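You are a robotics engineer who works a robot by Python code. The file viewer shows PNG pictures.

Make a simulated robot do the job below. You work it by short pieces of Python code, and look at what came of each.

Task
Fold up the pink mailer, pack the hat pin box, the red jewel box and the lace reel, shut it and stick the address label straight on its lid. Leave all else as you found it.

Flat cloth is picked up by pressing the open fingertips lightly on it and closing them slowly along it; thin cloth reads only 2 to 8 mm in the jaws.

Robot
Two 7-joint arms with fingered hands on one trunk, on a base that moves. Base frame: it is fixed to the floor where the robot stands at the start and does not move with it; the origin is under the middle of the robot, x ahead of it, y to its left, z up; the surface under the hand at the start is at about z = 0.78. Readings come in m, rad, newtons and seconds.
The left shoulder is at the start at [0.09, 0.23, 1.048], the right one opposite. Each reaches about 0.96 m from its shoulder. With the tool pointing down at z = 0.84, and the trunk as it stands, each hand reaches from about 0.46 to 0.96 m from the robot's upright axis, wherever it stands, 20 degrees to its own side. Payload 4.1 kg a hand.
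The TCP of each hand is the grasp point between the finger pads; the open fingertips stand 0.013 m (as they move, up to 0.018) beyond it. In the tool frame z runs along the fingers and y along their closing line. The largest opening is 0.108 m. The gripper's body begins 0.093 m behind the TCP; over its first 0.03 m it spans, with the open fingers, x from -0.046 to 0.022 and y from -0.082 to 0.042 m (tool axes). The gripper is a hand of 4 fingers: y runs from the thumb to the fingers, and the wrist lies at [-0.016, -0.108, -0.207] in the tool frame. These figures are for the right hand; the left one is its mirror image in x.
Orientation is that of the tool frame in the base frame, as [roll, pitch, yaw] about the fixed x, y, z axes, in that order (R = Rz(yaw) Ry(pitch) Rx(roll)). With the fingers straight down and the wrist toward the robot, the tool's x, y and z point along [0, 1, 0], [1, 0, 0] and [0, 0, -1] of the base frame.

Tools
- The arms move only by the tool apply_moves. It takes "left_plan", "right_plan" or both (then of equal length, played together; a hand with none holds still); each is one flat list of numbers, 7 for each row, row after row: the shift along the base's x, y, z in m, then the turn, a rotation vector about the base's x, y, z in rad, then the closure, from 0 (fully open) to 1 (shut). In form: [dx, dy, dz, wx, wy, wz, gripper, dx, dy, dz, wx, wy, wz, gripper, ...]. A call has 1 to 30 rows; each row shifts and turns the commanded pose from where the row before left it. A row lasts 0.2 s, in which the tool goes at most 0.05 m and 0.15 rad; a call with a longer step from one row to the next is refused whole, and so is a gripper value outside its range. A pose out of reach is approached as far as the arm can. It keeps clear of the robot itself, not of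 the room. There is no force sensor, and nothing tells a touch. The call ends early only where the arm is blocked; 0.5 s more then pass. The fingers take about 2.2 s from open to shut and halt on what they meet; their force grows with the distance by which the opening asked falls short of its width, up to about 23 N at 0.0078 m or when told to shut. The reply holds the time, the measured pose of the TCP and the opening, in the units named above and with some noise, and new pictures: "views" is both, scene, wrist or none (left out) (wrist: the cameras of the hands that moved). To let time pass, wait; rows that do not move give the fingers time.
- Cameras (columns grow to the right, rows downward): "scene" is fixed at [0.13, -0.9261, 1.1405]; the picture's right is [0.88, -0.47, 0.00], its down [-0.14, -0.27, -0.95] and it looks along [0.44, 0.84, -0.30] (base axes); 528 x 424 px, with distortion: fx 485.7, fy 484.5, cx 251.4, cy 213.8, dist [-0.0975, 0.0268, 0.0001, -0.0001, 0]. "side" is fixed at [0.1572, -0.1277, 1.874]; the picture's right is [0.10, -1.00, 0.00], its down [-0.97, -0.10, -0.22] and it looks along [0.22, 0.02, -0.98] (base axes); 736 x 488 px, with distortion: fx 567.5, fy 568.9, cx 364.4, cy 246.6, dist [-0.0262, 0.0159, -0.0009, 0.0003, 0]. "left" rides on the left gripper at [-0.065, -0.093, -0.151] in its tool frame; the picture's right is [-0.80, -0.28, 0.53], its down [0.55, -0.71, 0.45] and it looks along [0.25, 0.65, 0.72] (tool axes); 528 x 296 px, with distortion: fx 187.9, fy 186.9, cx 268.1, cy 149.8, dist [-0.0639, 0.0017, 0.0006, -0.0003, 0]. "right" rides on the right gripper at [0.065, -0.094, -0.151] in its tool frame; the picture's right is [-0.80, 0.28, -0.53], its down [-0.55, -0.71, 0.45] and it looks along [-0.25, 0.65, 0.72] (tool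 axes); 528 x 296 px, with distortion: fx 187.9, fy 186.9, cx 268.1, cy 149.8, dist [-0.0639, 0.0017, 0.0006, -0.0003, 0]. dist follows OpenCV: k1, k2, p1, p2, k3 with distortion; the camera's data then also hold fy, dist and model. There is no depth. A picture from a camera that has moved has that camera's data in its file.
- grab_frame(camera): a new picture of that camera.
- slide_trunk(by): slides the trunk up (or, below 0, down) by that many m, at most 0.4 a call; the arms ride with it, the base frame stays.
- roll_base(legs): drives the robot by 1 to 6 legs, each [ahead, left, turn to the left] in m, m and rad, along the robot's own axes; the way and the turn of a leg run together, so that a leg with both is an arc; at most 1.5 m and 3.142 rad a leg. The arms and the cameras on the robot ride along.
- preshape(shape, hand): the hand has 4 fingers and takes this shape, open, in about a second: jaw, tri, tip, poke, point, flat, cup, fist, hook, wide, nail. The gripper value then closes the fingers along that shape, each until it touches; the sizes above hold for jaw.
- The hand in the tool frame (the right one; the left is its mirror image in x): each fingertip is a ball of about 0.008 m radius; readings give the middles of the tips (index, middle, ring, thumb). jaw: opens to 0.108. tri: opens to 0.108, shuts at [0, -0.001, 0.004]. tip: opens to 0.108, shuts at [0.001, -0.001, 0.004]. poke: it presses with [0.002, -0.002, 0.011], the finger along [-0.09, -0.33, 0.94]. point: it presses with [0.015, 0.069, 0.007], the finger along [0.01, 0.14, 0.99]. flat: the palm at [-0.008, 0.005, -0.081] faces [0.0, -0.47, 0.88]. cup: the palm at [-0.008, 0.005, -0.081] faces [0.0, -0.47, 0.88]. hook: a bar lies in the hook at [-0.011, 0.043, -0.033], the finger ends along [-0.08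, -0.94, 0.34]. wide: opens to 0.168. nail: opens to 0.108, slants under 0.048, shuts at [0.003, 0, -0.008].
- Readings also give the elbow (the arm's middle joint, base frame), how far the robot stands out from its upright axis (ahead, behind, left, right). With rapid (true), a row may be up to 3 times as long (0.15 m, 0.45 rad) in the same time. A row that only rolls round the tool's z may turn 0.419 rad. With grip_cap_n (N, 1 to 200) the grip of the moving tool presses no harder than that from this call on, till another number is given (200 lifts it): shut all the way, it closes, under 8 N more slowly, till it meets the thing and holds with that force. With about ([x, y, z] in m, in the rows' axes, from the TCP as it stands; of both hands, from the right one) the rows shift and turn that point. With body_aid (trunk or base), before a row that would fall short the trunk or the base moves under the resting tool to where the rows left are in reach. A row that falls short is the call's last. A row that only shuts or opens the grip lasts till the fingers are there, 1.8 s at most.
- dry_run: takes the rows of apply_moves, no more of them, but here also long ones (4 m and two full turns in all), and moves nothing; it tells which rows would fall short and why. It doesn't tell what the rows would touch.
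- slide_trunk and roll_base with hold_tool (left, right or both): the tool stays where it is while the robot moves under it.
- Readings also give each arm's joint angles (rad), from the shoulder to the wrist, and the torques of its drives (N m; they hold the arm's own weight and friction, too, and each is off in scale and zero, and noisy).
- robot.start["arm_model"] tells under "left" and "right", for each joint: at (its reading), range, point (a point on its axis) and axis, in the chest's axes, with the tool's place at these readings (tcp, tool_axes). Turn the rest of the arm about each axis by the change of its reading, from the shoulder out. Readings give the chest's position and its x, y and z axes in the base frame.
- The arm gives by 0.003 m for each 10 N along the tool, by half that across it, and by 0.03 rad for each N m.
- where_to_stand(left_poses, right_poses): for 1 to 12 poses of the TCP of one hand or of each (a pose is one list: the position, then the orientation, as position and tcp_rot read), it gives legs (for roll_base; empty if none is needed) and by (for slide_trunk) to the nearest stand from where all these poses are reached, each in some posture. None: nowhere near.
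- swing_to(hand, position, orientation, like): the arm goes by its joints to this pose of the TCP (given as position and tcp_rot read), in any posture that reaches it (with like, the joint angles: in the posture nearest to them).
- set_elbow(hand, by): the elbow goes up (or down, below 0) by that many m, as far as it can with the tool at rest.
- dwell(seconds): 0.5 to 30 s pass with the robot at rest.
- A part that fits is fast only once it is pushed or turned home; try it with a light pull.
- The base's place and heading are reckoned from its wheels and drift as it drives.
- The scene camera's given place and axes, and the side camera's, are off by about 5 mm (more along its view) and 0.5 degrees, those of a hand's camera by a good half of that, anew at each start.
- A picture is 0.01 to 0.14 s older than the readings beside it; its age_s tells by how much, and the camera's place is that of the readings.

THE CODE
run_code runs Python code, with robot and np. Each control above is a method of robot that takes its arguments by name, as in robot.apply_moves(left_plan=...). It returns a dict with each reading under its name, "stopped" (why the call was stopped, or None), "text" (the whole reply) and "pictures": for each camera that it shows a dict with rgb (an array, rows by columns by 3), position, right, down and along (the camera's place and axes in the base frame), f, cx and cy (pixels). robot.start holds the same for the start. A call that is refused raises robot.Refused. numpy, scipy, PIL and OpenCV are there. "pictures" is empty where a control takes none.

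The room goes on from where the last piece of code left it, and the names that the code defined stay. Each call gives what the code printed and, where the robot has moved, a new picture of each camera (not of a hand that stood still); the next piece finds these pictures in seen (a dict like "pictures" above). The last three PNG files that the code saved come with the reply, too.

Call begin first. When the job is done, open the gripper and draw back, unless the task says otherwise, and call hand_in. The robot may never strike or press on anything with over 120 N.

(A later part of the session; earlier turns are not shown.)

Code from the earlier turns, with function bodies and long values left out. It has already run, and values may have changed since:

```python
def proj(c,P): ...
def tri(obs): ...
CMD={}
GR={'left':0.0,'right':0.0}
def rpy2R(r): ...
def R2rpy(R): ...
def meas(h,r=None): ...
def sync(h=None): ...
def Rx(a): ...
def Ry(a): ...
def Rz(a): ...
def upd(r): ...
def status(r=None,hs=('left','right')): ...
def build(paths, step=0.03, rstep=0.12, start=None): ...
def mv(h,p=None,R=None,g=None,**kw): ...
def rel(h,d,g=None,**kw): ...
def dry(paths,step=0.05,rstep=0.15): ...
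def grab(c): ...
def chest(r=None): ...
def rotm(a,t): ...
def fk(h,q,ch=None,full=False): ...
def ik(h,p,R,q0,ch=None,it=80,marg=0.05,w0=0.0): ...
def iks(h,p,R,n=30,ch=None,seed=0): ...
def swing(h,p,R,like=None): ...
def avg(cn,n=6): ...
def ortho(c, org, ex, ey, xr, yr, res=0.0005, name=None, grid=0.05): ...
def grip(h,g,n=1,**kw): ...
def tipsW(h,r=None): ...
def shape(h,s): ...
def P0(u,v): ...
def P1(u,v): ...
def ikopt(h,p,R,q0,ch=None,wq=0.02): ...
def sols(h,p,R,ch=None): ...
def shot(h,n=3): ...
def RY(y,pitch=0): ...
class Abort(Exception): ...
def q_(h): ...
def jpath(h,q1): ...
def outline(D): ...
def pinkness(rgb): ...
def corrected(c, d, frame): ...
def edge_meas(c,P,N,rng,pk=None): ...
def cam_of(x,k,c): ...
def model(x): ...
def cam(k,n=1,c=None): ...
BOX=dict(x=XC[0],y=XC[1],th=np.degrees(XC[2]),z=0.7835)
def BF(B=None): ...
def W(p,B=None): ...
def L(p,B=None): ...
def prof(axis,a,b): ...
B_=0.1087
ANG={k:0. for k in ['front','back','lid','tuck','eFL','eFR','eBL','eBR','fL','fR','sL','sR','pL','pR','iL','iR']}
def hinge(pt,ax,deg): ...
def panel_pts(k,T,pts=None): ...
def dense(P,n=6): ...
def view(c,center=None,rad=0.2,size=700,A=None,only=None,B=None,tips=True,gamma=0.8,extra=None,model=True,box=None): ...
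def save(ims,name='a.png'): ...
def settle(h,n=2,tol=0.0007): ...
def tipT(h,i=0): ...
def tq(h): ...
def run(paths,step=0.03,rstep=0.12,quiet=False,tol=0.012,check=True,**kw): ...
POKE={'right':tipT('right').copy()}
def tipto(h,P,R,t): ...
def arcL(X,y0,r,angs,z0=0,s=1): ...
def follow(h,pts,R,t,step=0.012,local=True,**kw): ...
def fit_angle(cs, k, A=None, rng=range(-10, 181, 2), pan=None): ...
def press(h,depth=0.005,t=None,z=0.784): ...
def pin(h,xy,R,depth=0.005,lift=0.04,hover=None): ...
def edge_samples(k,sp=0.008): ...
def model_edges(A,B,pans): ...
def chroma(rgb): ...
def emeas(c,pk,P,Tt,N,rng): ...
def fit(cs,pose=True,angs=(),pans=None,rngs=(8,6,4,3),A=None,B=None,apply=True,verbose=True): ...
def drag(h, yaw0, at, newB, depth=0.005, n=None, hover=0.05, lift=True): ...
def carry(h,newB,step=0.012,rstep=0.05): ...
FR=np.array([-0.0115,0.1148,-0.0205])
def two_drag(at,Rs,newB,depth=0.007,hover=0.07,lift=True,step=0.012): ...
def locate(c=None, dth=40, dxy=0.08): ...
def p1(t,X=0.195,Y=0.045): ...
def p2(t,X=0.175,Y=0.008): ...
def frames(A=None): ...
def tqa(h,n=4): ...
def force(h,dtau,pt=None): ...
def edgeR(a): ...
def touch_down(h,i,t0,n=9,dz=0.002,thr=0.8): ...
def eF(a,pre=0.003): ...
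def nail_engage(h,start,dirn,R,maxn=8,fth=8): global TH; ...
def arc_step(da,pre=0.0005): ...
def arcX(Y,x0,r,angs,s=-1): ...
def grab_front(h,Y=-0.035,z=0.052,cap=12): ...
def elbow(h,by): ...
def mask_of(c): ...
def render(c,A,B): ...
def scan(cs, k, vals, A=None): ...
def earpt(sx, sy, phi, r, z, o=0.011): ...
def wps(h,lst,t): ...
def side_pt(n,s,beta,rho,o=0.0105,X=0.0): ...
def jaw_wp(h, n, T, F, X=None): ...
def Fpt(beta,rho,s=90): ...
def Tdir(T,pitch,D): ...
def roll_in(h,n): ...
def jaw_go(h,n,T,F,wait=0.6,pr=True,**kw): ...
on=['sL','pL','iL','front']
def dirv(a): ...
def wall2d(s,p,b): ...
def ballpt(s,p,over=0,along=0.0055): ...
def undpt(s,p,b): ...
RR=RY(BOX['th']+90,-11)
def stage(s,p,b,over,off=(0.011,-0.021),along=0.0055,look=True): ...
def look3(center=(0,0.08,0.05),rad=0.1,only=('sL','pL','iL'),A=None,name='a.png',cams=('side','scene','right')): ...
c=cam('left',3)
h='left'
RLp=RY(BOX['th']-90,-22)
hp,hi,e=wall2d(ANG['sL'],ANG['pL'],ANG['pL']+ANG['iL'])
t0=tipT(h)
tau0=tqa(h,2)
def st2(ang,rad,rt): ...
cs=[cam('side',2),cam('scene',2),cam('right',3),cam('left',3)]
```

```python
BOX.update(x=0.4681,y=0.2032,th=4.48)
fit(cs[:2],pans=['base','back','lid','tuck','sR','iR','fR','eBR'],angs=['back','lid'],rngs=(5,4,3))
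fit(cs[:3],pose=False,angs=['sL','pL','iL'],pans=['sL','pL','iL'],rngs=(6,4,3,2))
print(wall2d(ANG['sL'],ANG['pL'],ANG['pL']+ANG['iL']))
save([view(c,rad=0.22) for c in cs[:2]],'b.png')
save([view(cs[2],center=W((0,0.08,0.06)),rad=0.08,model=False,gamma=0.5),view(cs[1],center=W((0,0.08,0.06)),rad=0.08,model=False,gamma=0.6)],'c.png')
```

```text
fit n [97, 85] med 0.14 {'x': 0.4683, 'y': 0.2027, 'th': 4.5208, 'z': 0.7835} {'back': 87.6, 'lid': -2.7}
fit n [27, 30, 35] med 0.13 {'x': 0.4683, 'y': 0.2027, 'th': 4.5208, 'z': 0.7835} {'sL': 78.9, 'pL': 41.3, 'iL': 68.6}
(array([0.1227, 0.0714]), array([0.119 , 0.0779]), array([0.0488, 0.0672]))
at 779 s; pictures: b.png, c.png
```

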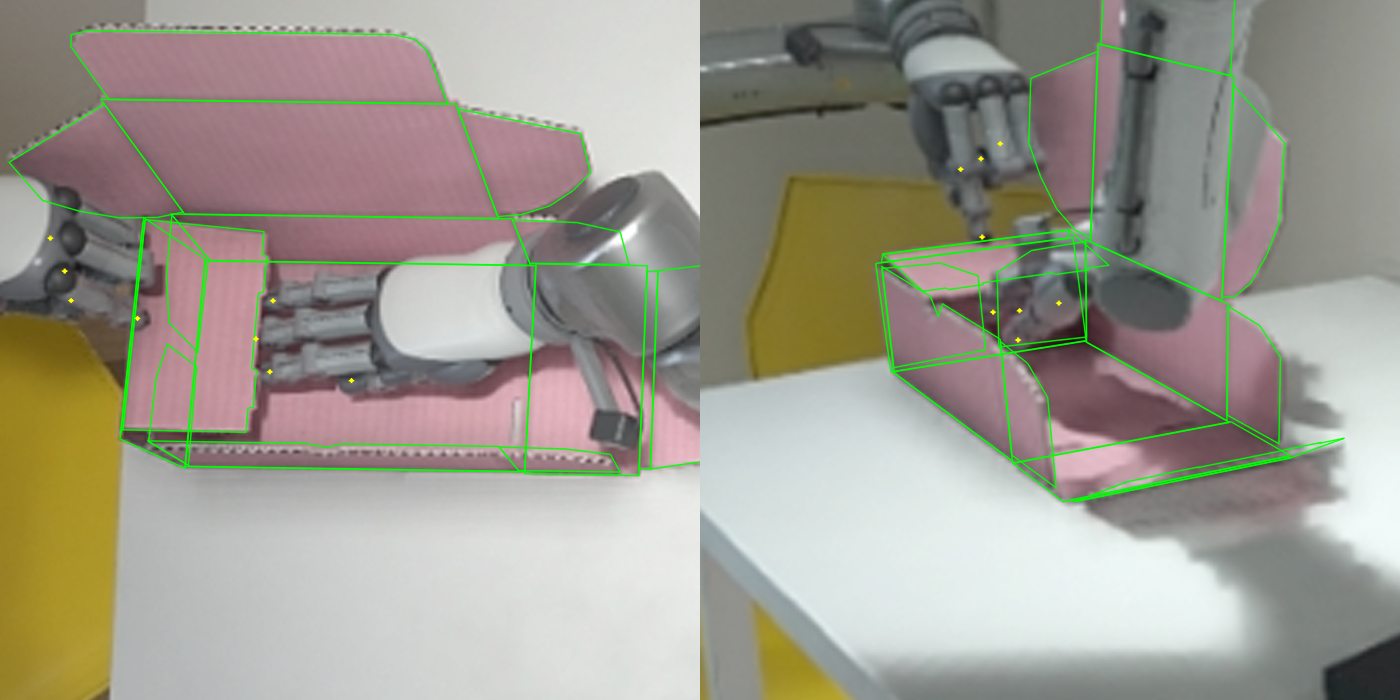

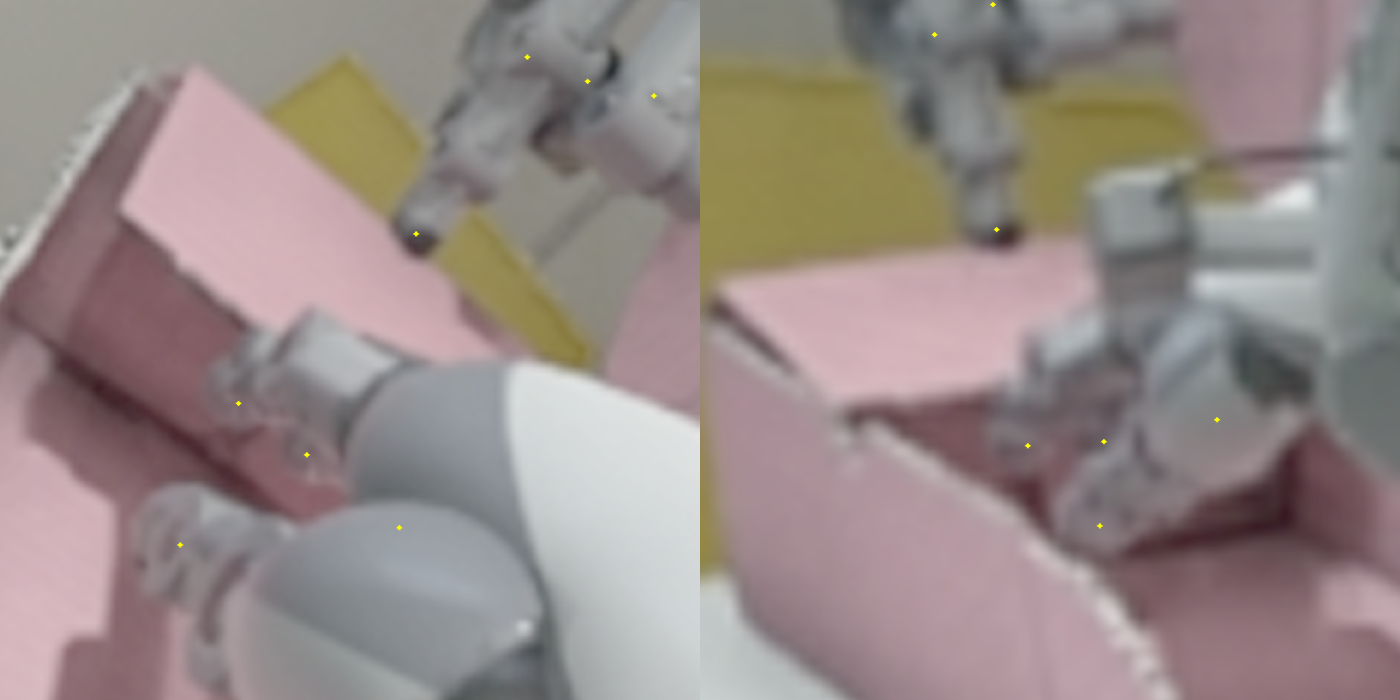

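```python
h='left'
for k in range(4):
    run({h:[(CMD[h][0]+W((0,-0.0003,-0.0018))-W((0,0,0)),None)]},quiet=True,check=False,tol=0.025); tau=tqa(h,2)
    pm,Rm=meas(h); print(k,L(CMD[h][0]+CMD[h][1]@POKE[h]),'meas',L(pm+Rm@POKE[h]),'tip',L(tipsW(h)[0]),force(h,tau-tau0).round(1),'| R',L(tipsW('right')[1]))
cs=[cam('side',2),cam('scene',2),cam('right',3),cam('left',3)]
fit(cs[:3],pose=False,angs=['sL','pL','iL'],pans=['sL','pL','iL'],rngs=(6,4,3,2))
print(wall2d(ANG['sL'],ANG['pL'],ANG['pL']+ANG['iL']))
save([view(c,center=W((0,0.09,0.06)),rad=0.08,only=['sL','pL','iL'],size=600) for c in (cs[0],cs[2],cs[3])],'b.png')
save([view(cs[3],center=W((-0.05,0.115,0.07)),rad=0.03,model=False,gamma=0.6),view(cs[1],center=W((0,0.08,0.06)),rad=0.08,model=False,gamma=0.6)],'c.png')
```

```text
0 [-0.0001  0.1159  0.0779] meas [-0.0007  0.1176  0.0823] tip [-0.0011  0.1194  0.0821] [0.7 2.3 8.2] | R [0.0021 0.0582 0.0469]
1 [-0.0001  0.1156  0.0761] meas [0.0016 0.1162 0.0804] tip [0.001  0.1193 0.0799] [-1.2  2.4 13.3] | R [0.0026 0.0562 0.0462]
2 [-0.0001  0.1153  0.0743] meas [0.0007 0.1153 0.0795] tip [0.0019 0.1163 0.079 ] [-3.2  2.9 16.2] | R [0.0006 0.055  0.0453]
3 [-0.0001  0.115   0.0725] meas [0.0007 0.1153 0.0801] tip [0.0023 0.1145 0.079 ] [-1.7  4.1 18.7] | R [0.0001 0.0553 0.0445]
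fit n [26, 32, 29] med 0.13 {'x': 0.4683, 'y': 0.2027, 'th': 4.5208, 'z': 0.7835} {'sL': 76.8, 'pL': 58.6, 'iL': 50.3}
(array([0.1254, 0.0709]), array([0.12  , 0.0761]), array([0.0494, 0.0691]))
at 786 s; pictures: scene, right, side, b.png, c.png
```

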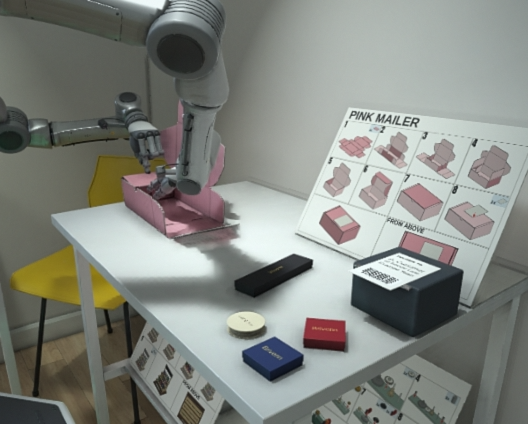

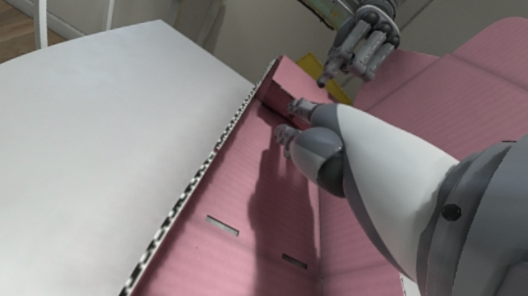

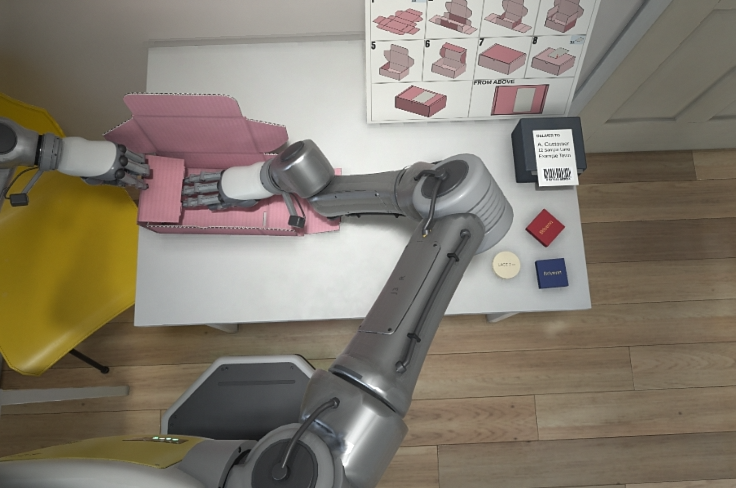

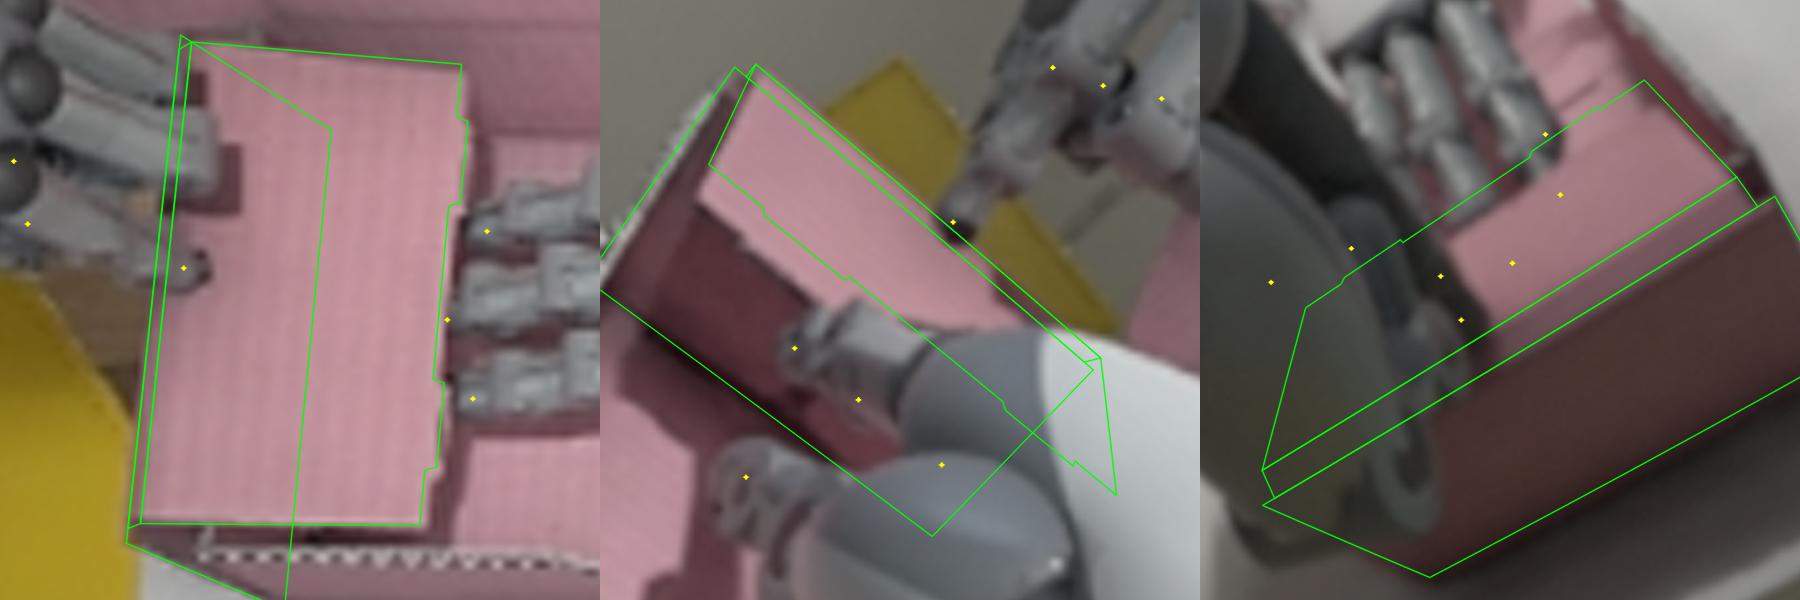

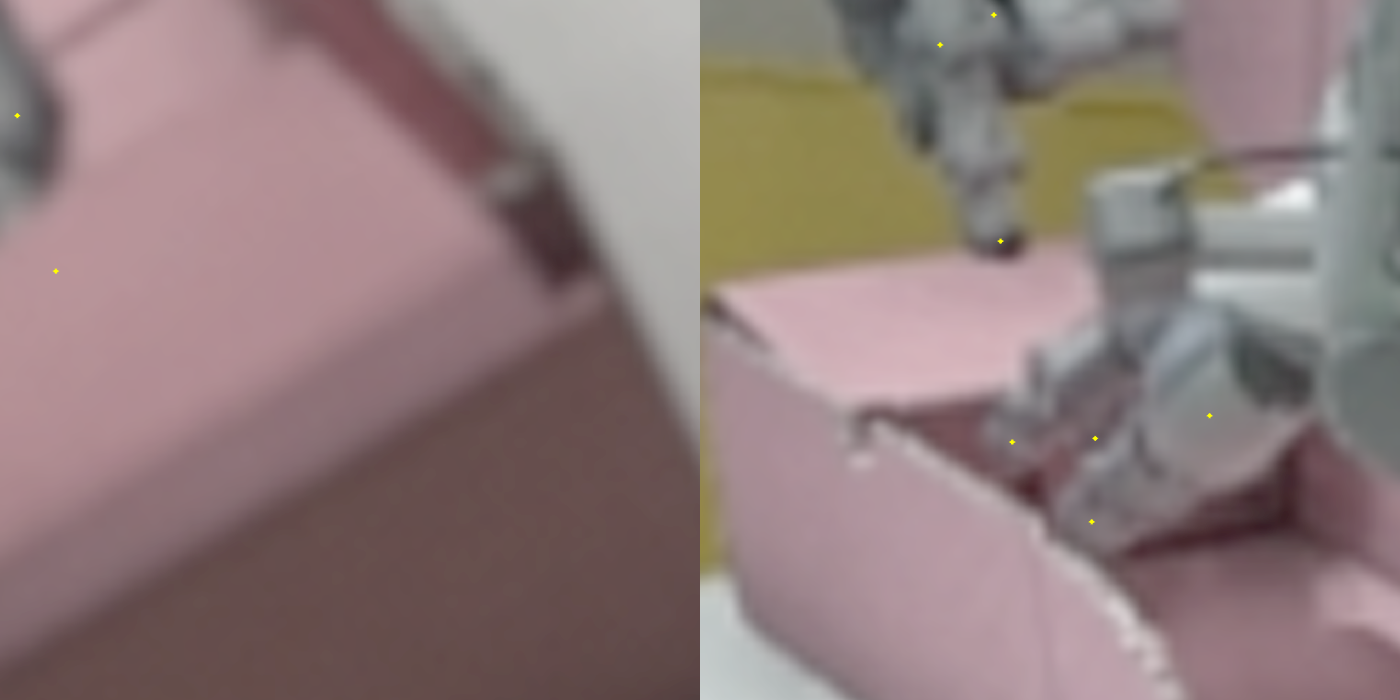

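```python
follow('right',[(0.001,0.057,0.056),(0.001,0.058,0.068)],RR,FR,step=0.004,quiet=True)
h='left'; tau=tqa(h,2); pm,Rm=meas(h); print('meas',L(pm+Rm@POKE[h]),'tip',L(tipsW(h)[0]),force(h,tau-tau0).round(1),'| R',L(tipsW('right')[1]))
cs=[cam('side',2),cam('scene',2),cam('right',3),cam('left',3)]
ANG.update(sL=77,pL=62,iL=35)
fit(cs[:3],pose=False,angs=['sL','pL','iL'],pans=['sL','pL','iL'],rngs=(6,4,3,2))
print(wall2d(ANG['sL'],ANG['pL'],ANG['pL']+ANG['iL']))
save([view(c,center=W((0,0.09,0.06)),rad=0.08,only=['sL','pL','iL'],size=600) for c in (cs[0],cs[2],cs[3])],'b.png')
save([view(cs[3],center=W((-0.05,0.115,0.07)),rad=0.03,model=False,gamma=0.6),view(cs[1],center=W((0,0.08,0.06)),rad=0.08,only=['sL','pL','iL'],gamma=0.6)],'c.png')
```

```text
meas [0.0017 0.1184 0.0808] tip [0.0022 0.1179 0.0798] [-2.6  7.2 20.7] | R [0.0019 0.0561 0.0651]
fit n [21, 36, 28] med 0.15 {'x': 0.4683, 'y': 0.2027, 'th': 4.5208, 'z': 0.7835} {'sL': 73.3, 'pL': 64.1, 'iL': 38.0}
(array([0.1296, 0.0697]), array([0.1241, 0.0748]), array([0.0533, 0.0805]))
at 789 s; pictures: scene, right, side, b.png, c.png
```

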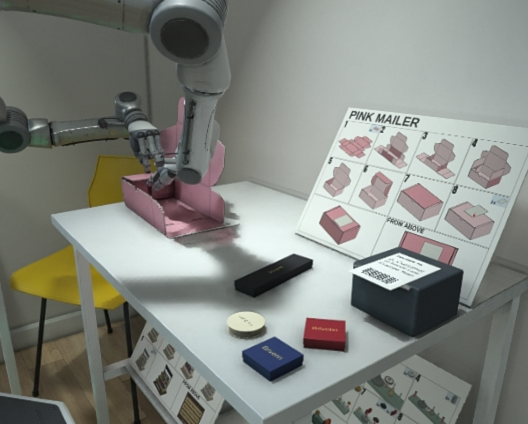

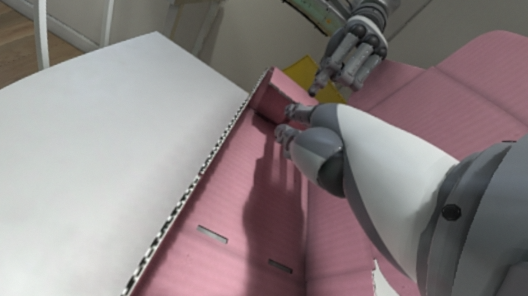

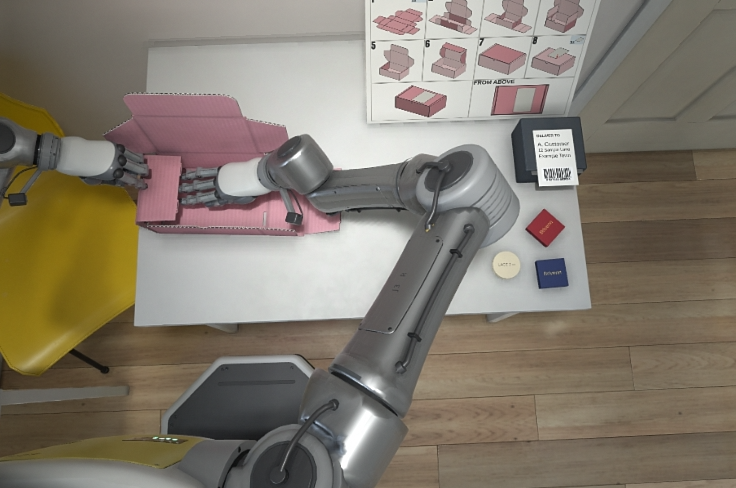

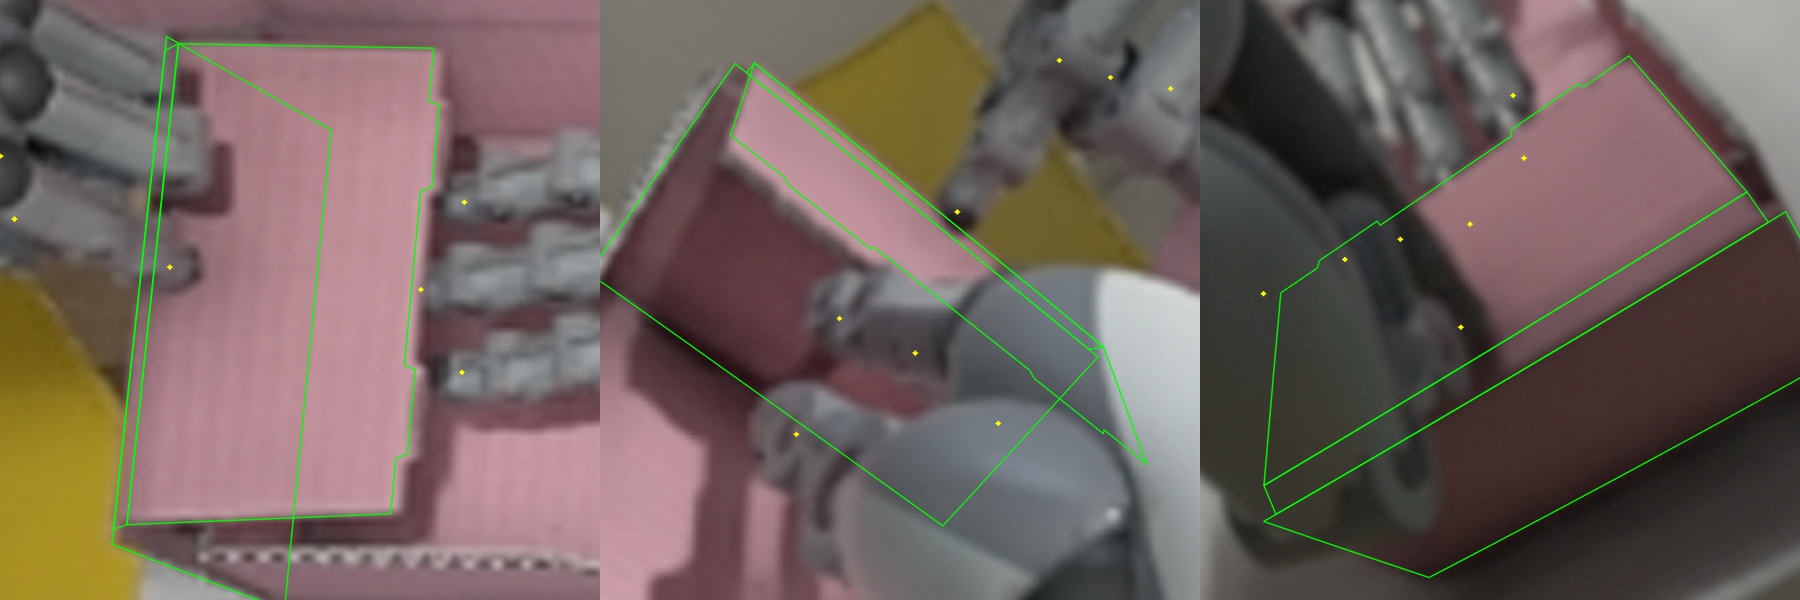

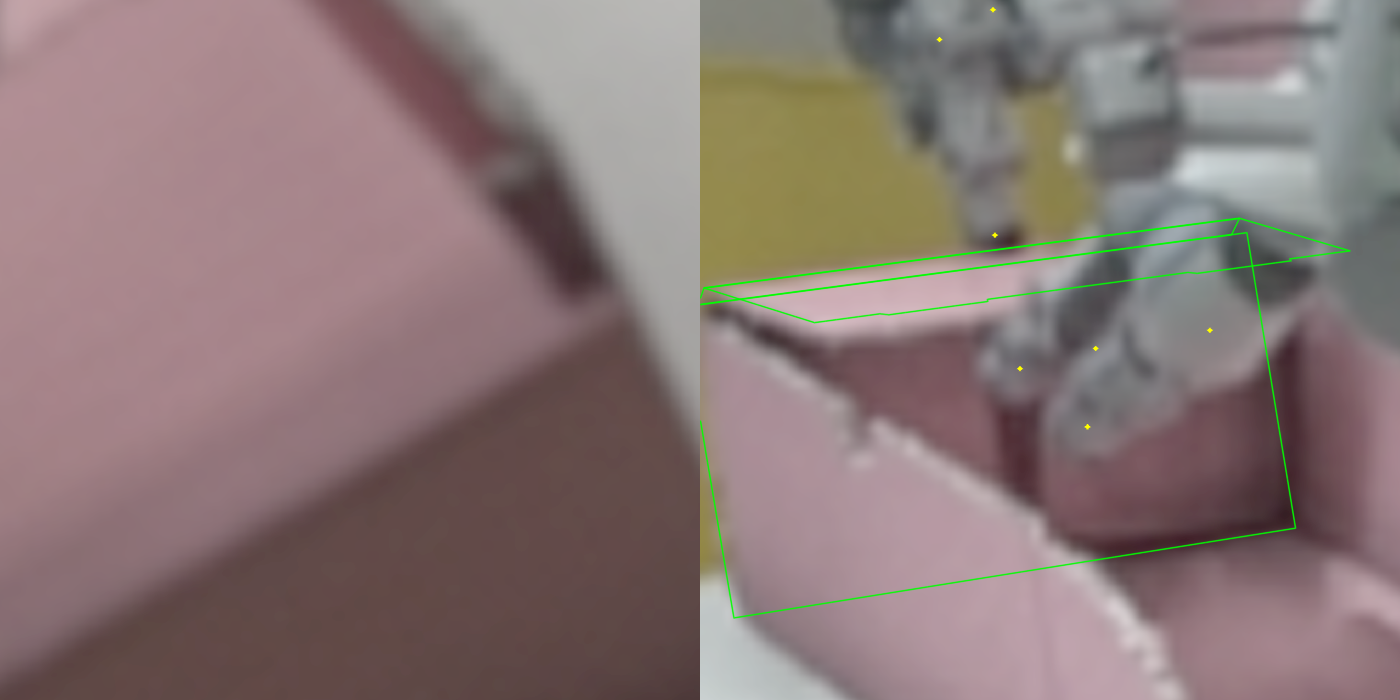

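```python
follow('right',[(0.001,0.054,0.05),(0.001,0.04,0.038),(0.001,0.01,0.04)],RR,FR,step=0.008,quiet=True)
follow('left',[(0,0.116,0.084),(0,0.12,0.10)],RLp,POKE['left'],step=0.004,quiet=True,tol=0.025)
run({'left':[(W((-0.02,0.19,0.14)),RY(BOX['th']-90,-10))],'right':[(tipto('right',W((0.0,-0.03,0.15)),RR,FR),RR)]},quiet=True)
cs=[cam('side',2),cam('scene',2),cam('right',3)]
fit(cs[:2],pans=['base','back','lid','tuck','sR','iR','fR','eBR'],angs=['back','lid'],rngs=(5,4,3))
ANG.update(sL=80,pL=50,iL=62)
fit(cs[:3],pose=False,angs=['sL','pL','iL'],pans=['sL','pL','iL'],rngs=(6,4,3,2))
print(wall2d(ANG['sL'],ANG['pL'],ANG['pL']+ANG['iL']))
save([view(c,center=W((0,0.09,0.06)),rad=0.1,only=['sL','pL','iL'],size=600) for c in cs],'b.png')
```

```text
fit n [101, 97] med 0.15 {'x': 0.4685, 'y': 0.203, 'th': 4.4211, 'z': 0.7835} {'back': 86.8, 'lid': -1.5}
fit n [8, 38, 34] med 0.07 {'x': 0.4685, 'y': 0.203, 'th': 4.4211, 'z': 0.7835} {'sL': 72.8, 'pL': 47.2, 'iL': 72.6}
(array([0.1302, 0.0696]), array([0.1264, 0.076 ]), array([0.0571, 0.0606]))
at 795 s; pictures: scene, right, left, side, b.png
```

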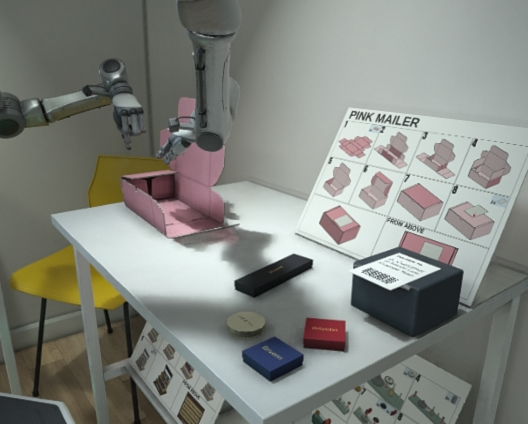

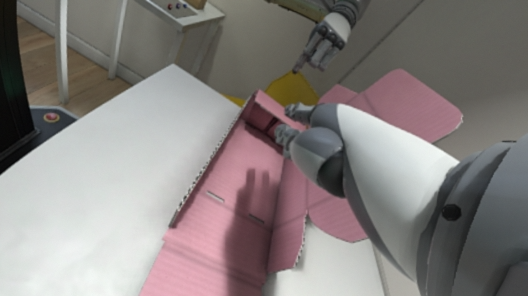

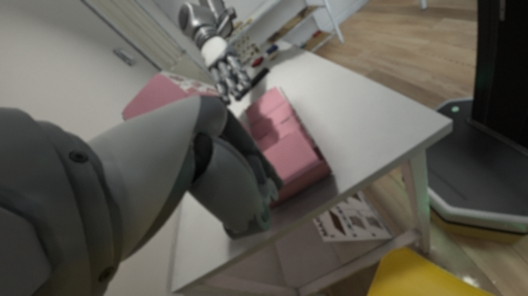

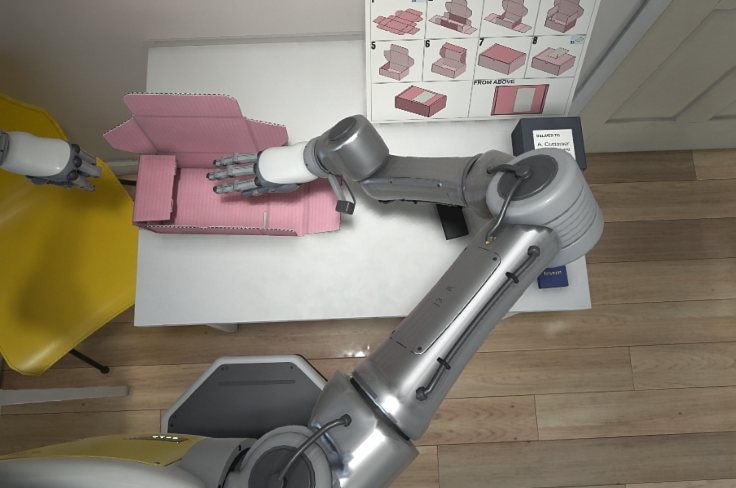

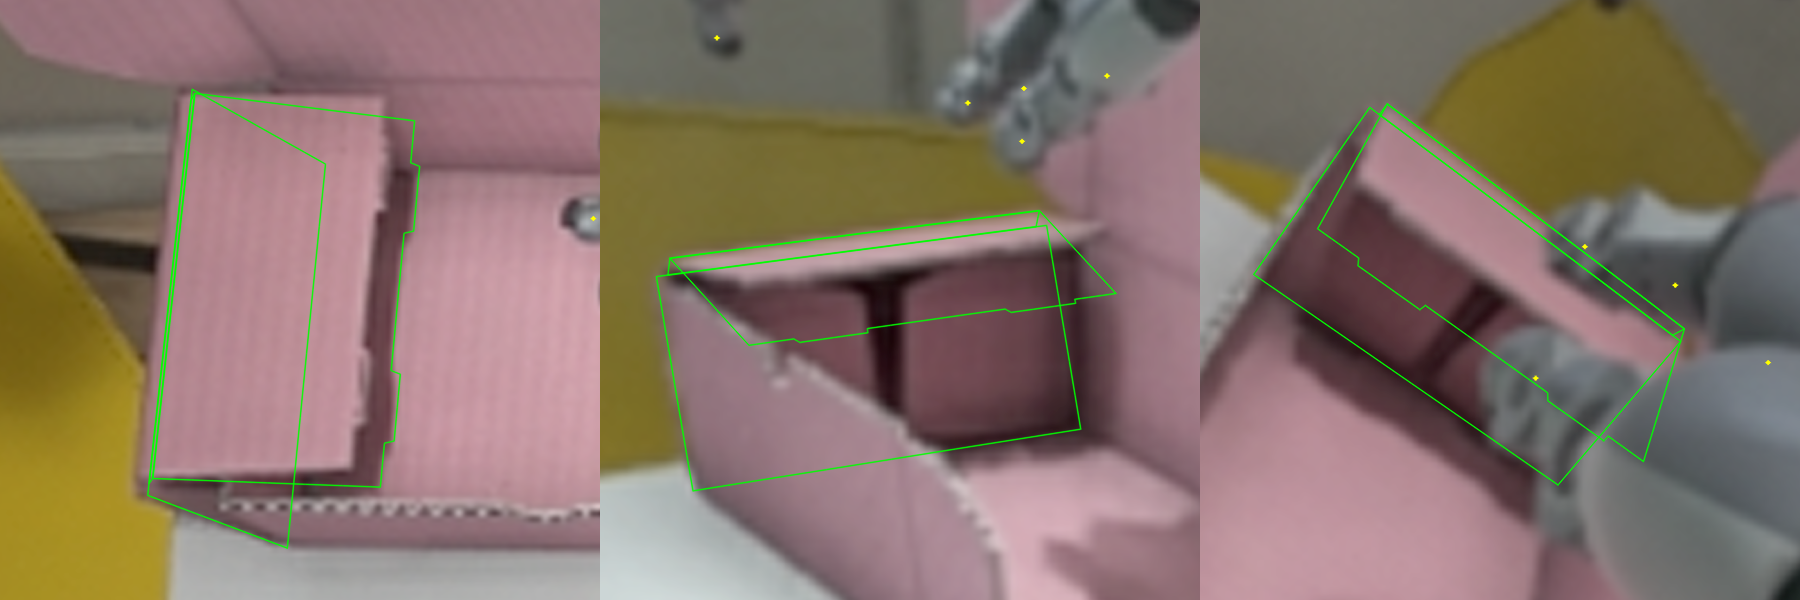

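```python
h='right'; R=RY(BOX['th']+80,-15)
run({h:[(tipto(h,W((-0.015,-0.046,0.13)),R,POKE[h]),R)]},quiet=True)
shape(h,'poke')
pin(h,(-0.015,-0.046),R,depth=0.009,lift=0.0,hover=0.06)
h='left'; n='L'
shape(h,'jaw')
run({h:[jaw_wp(h,n,(0.06,0.12),(-0.03,0.16))]},step=0.025,quiet=True); settle(h)
run({h:[jaw_wp(h,n,(0.042,0.055),(-0.04,0.105))]},step=0.015,quiet=True); settle(h)
jaw_go(h,n,(0.025,0.054),(-0.048,0.1),pr=False)
jaw_go(h,n,(0.009,0.054),(-0.055,0.088))
cs=[cam('side',2),cam('scene',2),cam('right',3)]
ANG.update(sL=89,pL=50,iL=55)
fit(cs[:2],pans=['base','back','lid','tuck','sR','iR','fR','eBR'],angs=['back','lid'],rngs=(5,4,3))
fit(cs[:3],pose=False,angs=['sL','pL','iL'],pans=['sL','pL','iL'],rngs=(6,4,3,2))
save([view(c,center=W((0,0.09,0.06)),rad=0.1,only=['sL','pL','iL'],size=600) for c in cs],'b.png')
```

```text
pin right tip local [-0.0135 -0.0474  0.0072] bend [ 0.1 -1.4  0. ] zerr 8.7
w 0.0594 u [-0.0551 -0.0535 -0.0523  0.0131] z [0.0881 0.0871 0.0915 0.0526] want [-0.055  0.088] [0.009 0.054]
fit n [105, 91] med 0.19 {'x': 0.4688, 'y': 0.2028, 'th': 4.3999, 'z': 0.7835} {'back': 87.5, 'lid': -2.6}
fit n [18, 26, 21] med 0.10 {'x': 0.4688, 'y': 0.2028, 'th': 4.3999, 'z': 0.7835} {'sL': 84.1, 'pL': 64.6, 'iL': 38.6}
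at 815 s; pictures: scene, right, left, side, b.png
```

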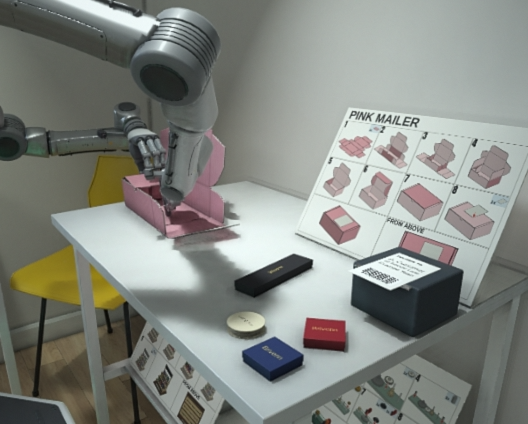

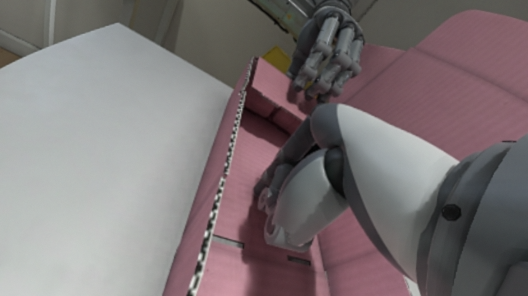

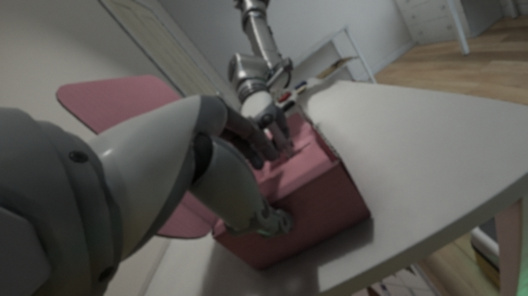

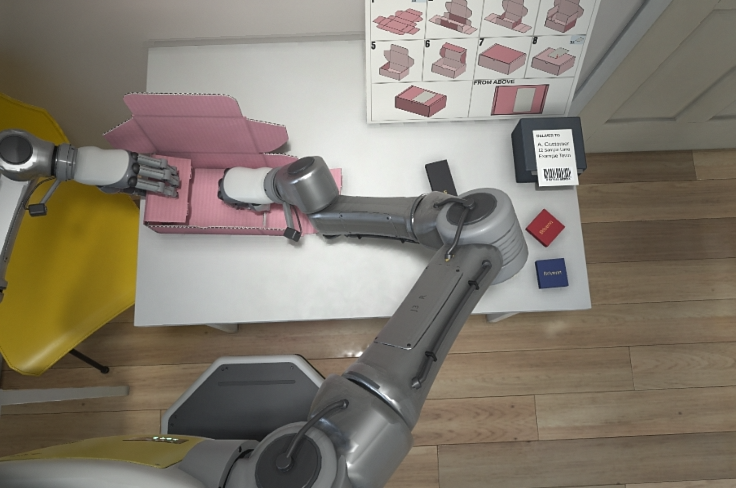

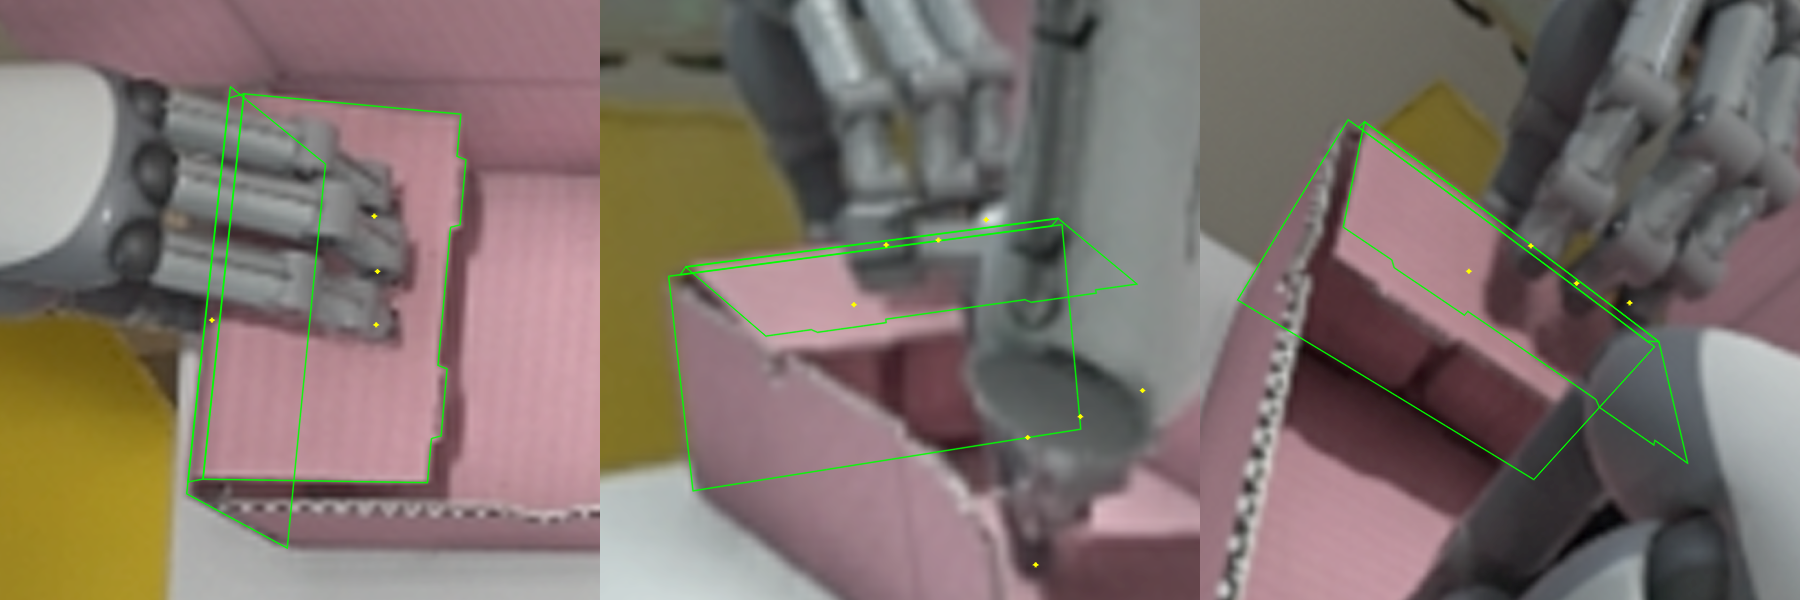

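```python
h='left'; n='L'
jaw_go(h,n,(0.006,0.052),Fpt(102,.046))
jaw_go(h,n,(0.007,0.042),Fpt(120,.048))
jaw_go(h,n,(0.008,0.032),Fpt(140,.050))
jaw_go(h,n,(0.009,0.027),Fpt(155,.052))
jaw_go(h,n,(0.0095,0.024),Fpt(167,.053))
cr=cam('right',4); sd=cam('side',3); sc=cam('scene',3)
A=dict(sL=90,pL=90,iL=90)
save([view(cr,center=W((-0.04,0.1,0.04)),rad=0.06,model=False,tips=False,size=600),view(sd,center=W((-0.04,0.1,0.04)),rad=0.06,model=False,tips=False,size=600),view(sc,center=W((-0.04,0.1,0.06)),rad=0.06,A=A,only=on,tips=False,size=600)],'a.png')
```

```text
w 0.0479 u [-0.0526 -0.053  -0.0517  0.0083] z [0.0766 0.0767 0.0802 0.051 ] want [-0.0528  0.0772] [0.006 0.052]
w 0.0484 u [-0.0529 -0.0527 -0.0511  0.0082] z [0.0596 0.0607 0.0633 0.0429] want [-0.0528  0.0608] [0.007 0.042]
w 0.0321 u [-0.0426 -0.0423 -0.0397  0.0024] z [0.0417 0.0434 0.0456 0.0352] want [-0.0465  0.0432] [0.008 0.032]
w 0.0324 u [-0.0365 -0.036  -0.0365  0.0102] z [0.0313 0.0317 0.0358 0.0288] want [-0.0379  0.0313] [0.009 0.027]
w 0.0225 u [-0.0268 -0.0266 -0.0269  0.0112] z [0.024  0.0236 0.0279 0.0248] want [-0.0286  0.0241] [0.0095 0.024 ]
at 825 s; pictures: scene, left, side, a.png
```

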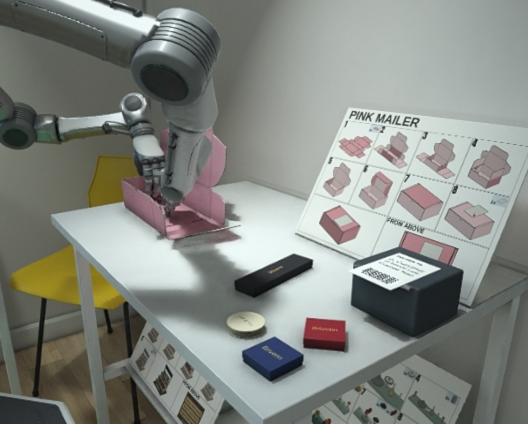

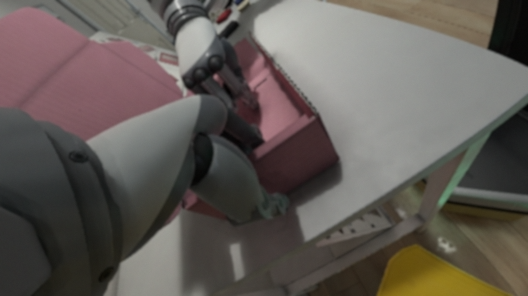

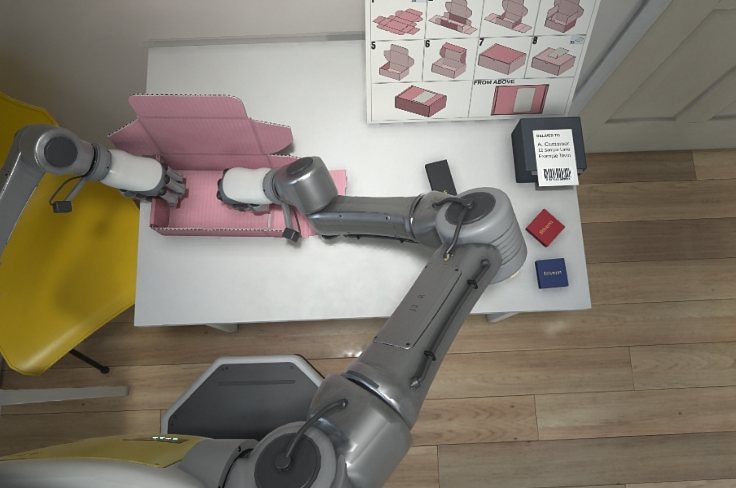

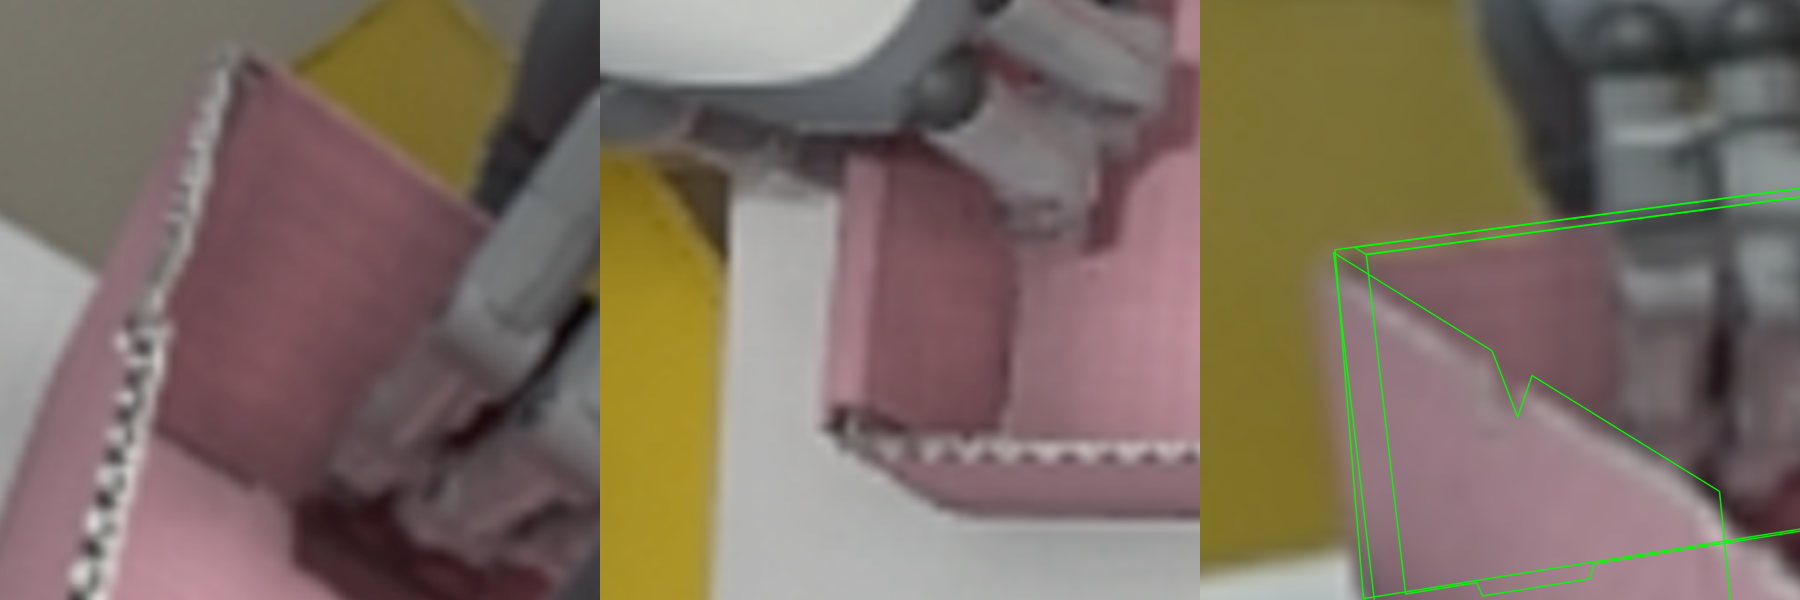

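```python
BOX['y']-=0.007
fit([sd,sc],pans=['base','back','lid','tuck','sR','iR','fR','eBR'],angs=['back','lid'],rngs=(5,4,3))
print(L(tipsW('left')))
h='left'
jaw_go(h,n,(0.0095,0.022),(-0.019,0.021))
r=grip(h,1.0,2,grip_cap_n=14); print('w',r[h+'_grip_width'])
cr=cam('right',4); sd=cam('side',3); sc=cam('scene',3)
save([view(cr,center=W((-0.04,0.1,0.04)),rad=0.06,model=False,tips=False,size=600),view(sd,center=W((-0.04,0.1,0.04)),rad=0.06,model=False,tips=False,size=600),view(sc,center=W((-0.04,0.1,0.06)),rad=0.06,A=A,only=on,tips=False,size=600)],'a.png')
upd(robot.apply_moves(left_plan=[0,0,0,0,0,0,0.89, 0,0,0,0,0,0,0.86, 0,0,0,0,0,0,0.82,0,0,0,0,0,0,0.76],grip_cap_n=200)); GR[h]=0.76
grip(h,0.6); upd(robot.dwell(seconds=1.0))
cr=cam('right',4); sd=cam('side',3); sc=cam('scene',3)
save([view(cr,center=W((-0.04,0.1,0.04)),rad=0.06,model=False,tips=False,size=600),view(sd,center=W((-0.04,0.1,0.04)),rad=0.06,model=False,tips=False,size=600),view(sc,center=W((-0.04,0.1,0.06)),rad=0.06,A=A,only=on,tips=False,size=600)],'b.png')
```

```text
fit n [108, 91] med 0.15 {'x': 0.4656, 'y': 0.1936, 'th': 4.7328, 'z': 0.7835} {'back': 87.1, 'lid': -2.6}
[[-0.011   0.0909  0.024 ]
 [ 0.0068  0.091   0.0236]
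 [ 0.0244  0.0905  0.0279]
 [-0.0012  0.1288  0.0248]]
w 0.0128 u [-0.015  -0.0156 -0.0146  0.0067] z [0.0213 0.0223 0.0234 0.0242] want [-0.019  0.021] [0.0095 0.022 ]
w 0.0111
at 831 s; pictures: scene, left, side, a.png, b.png
```

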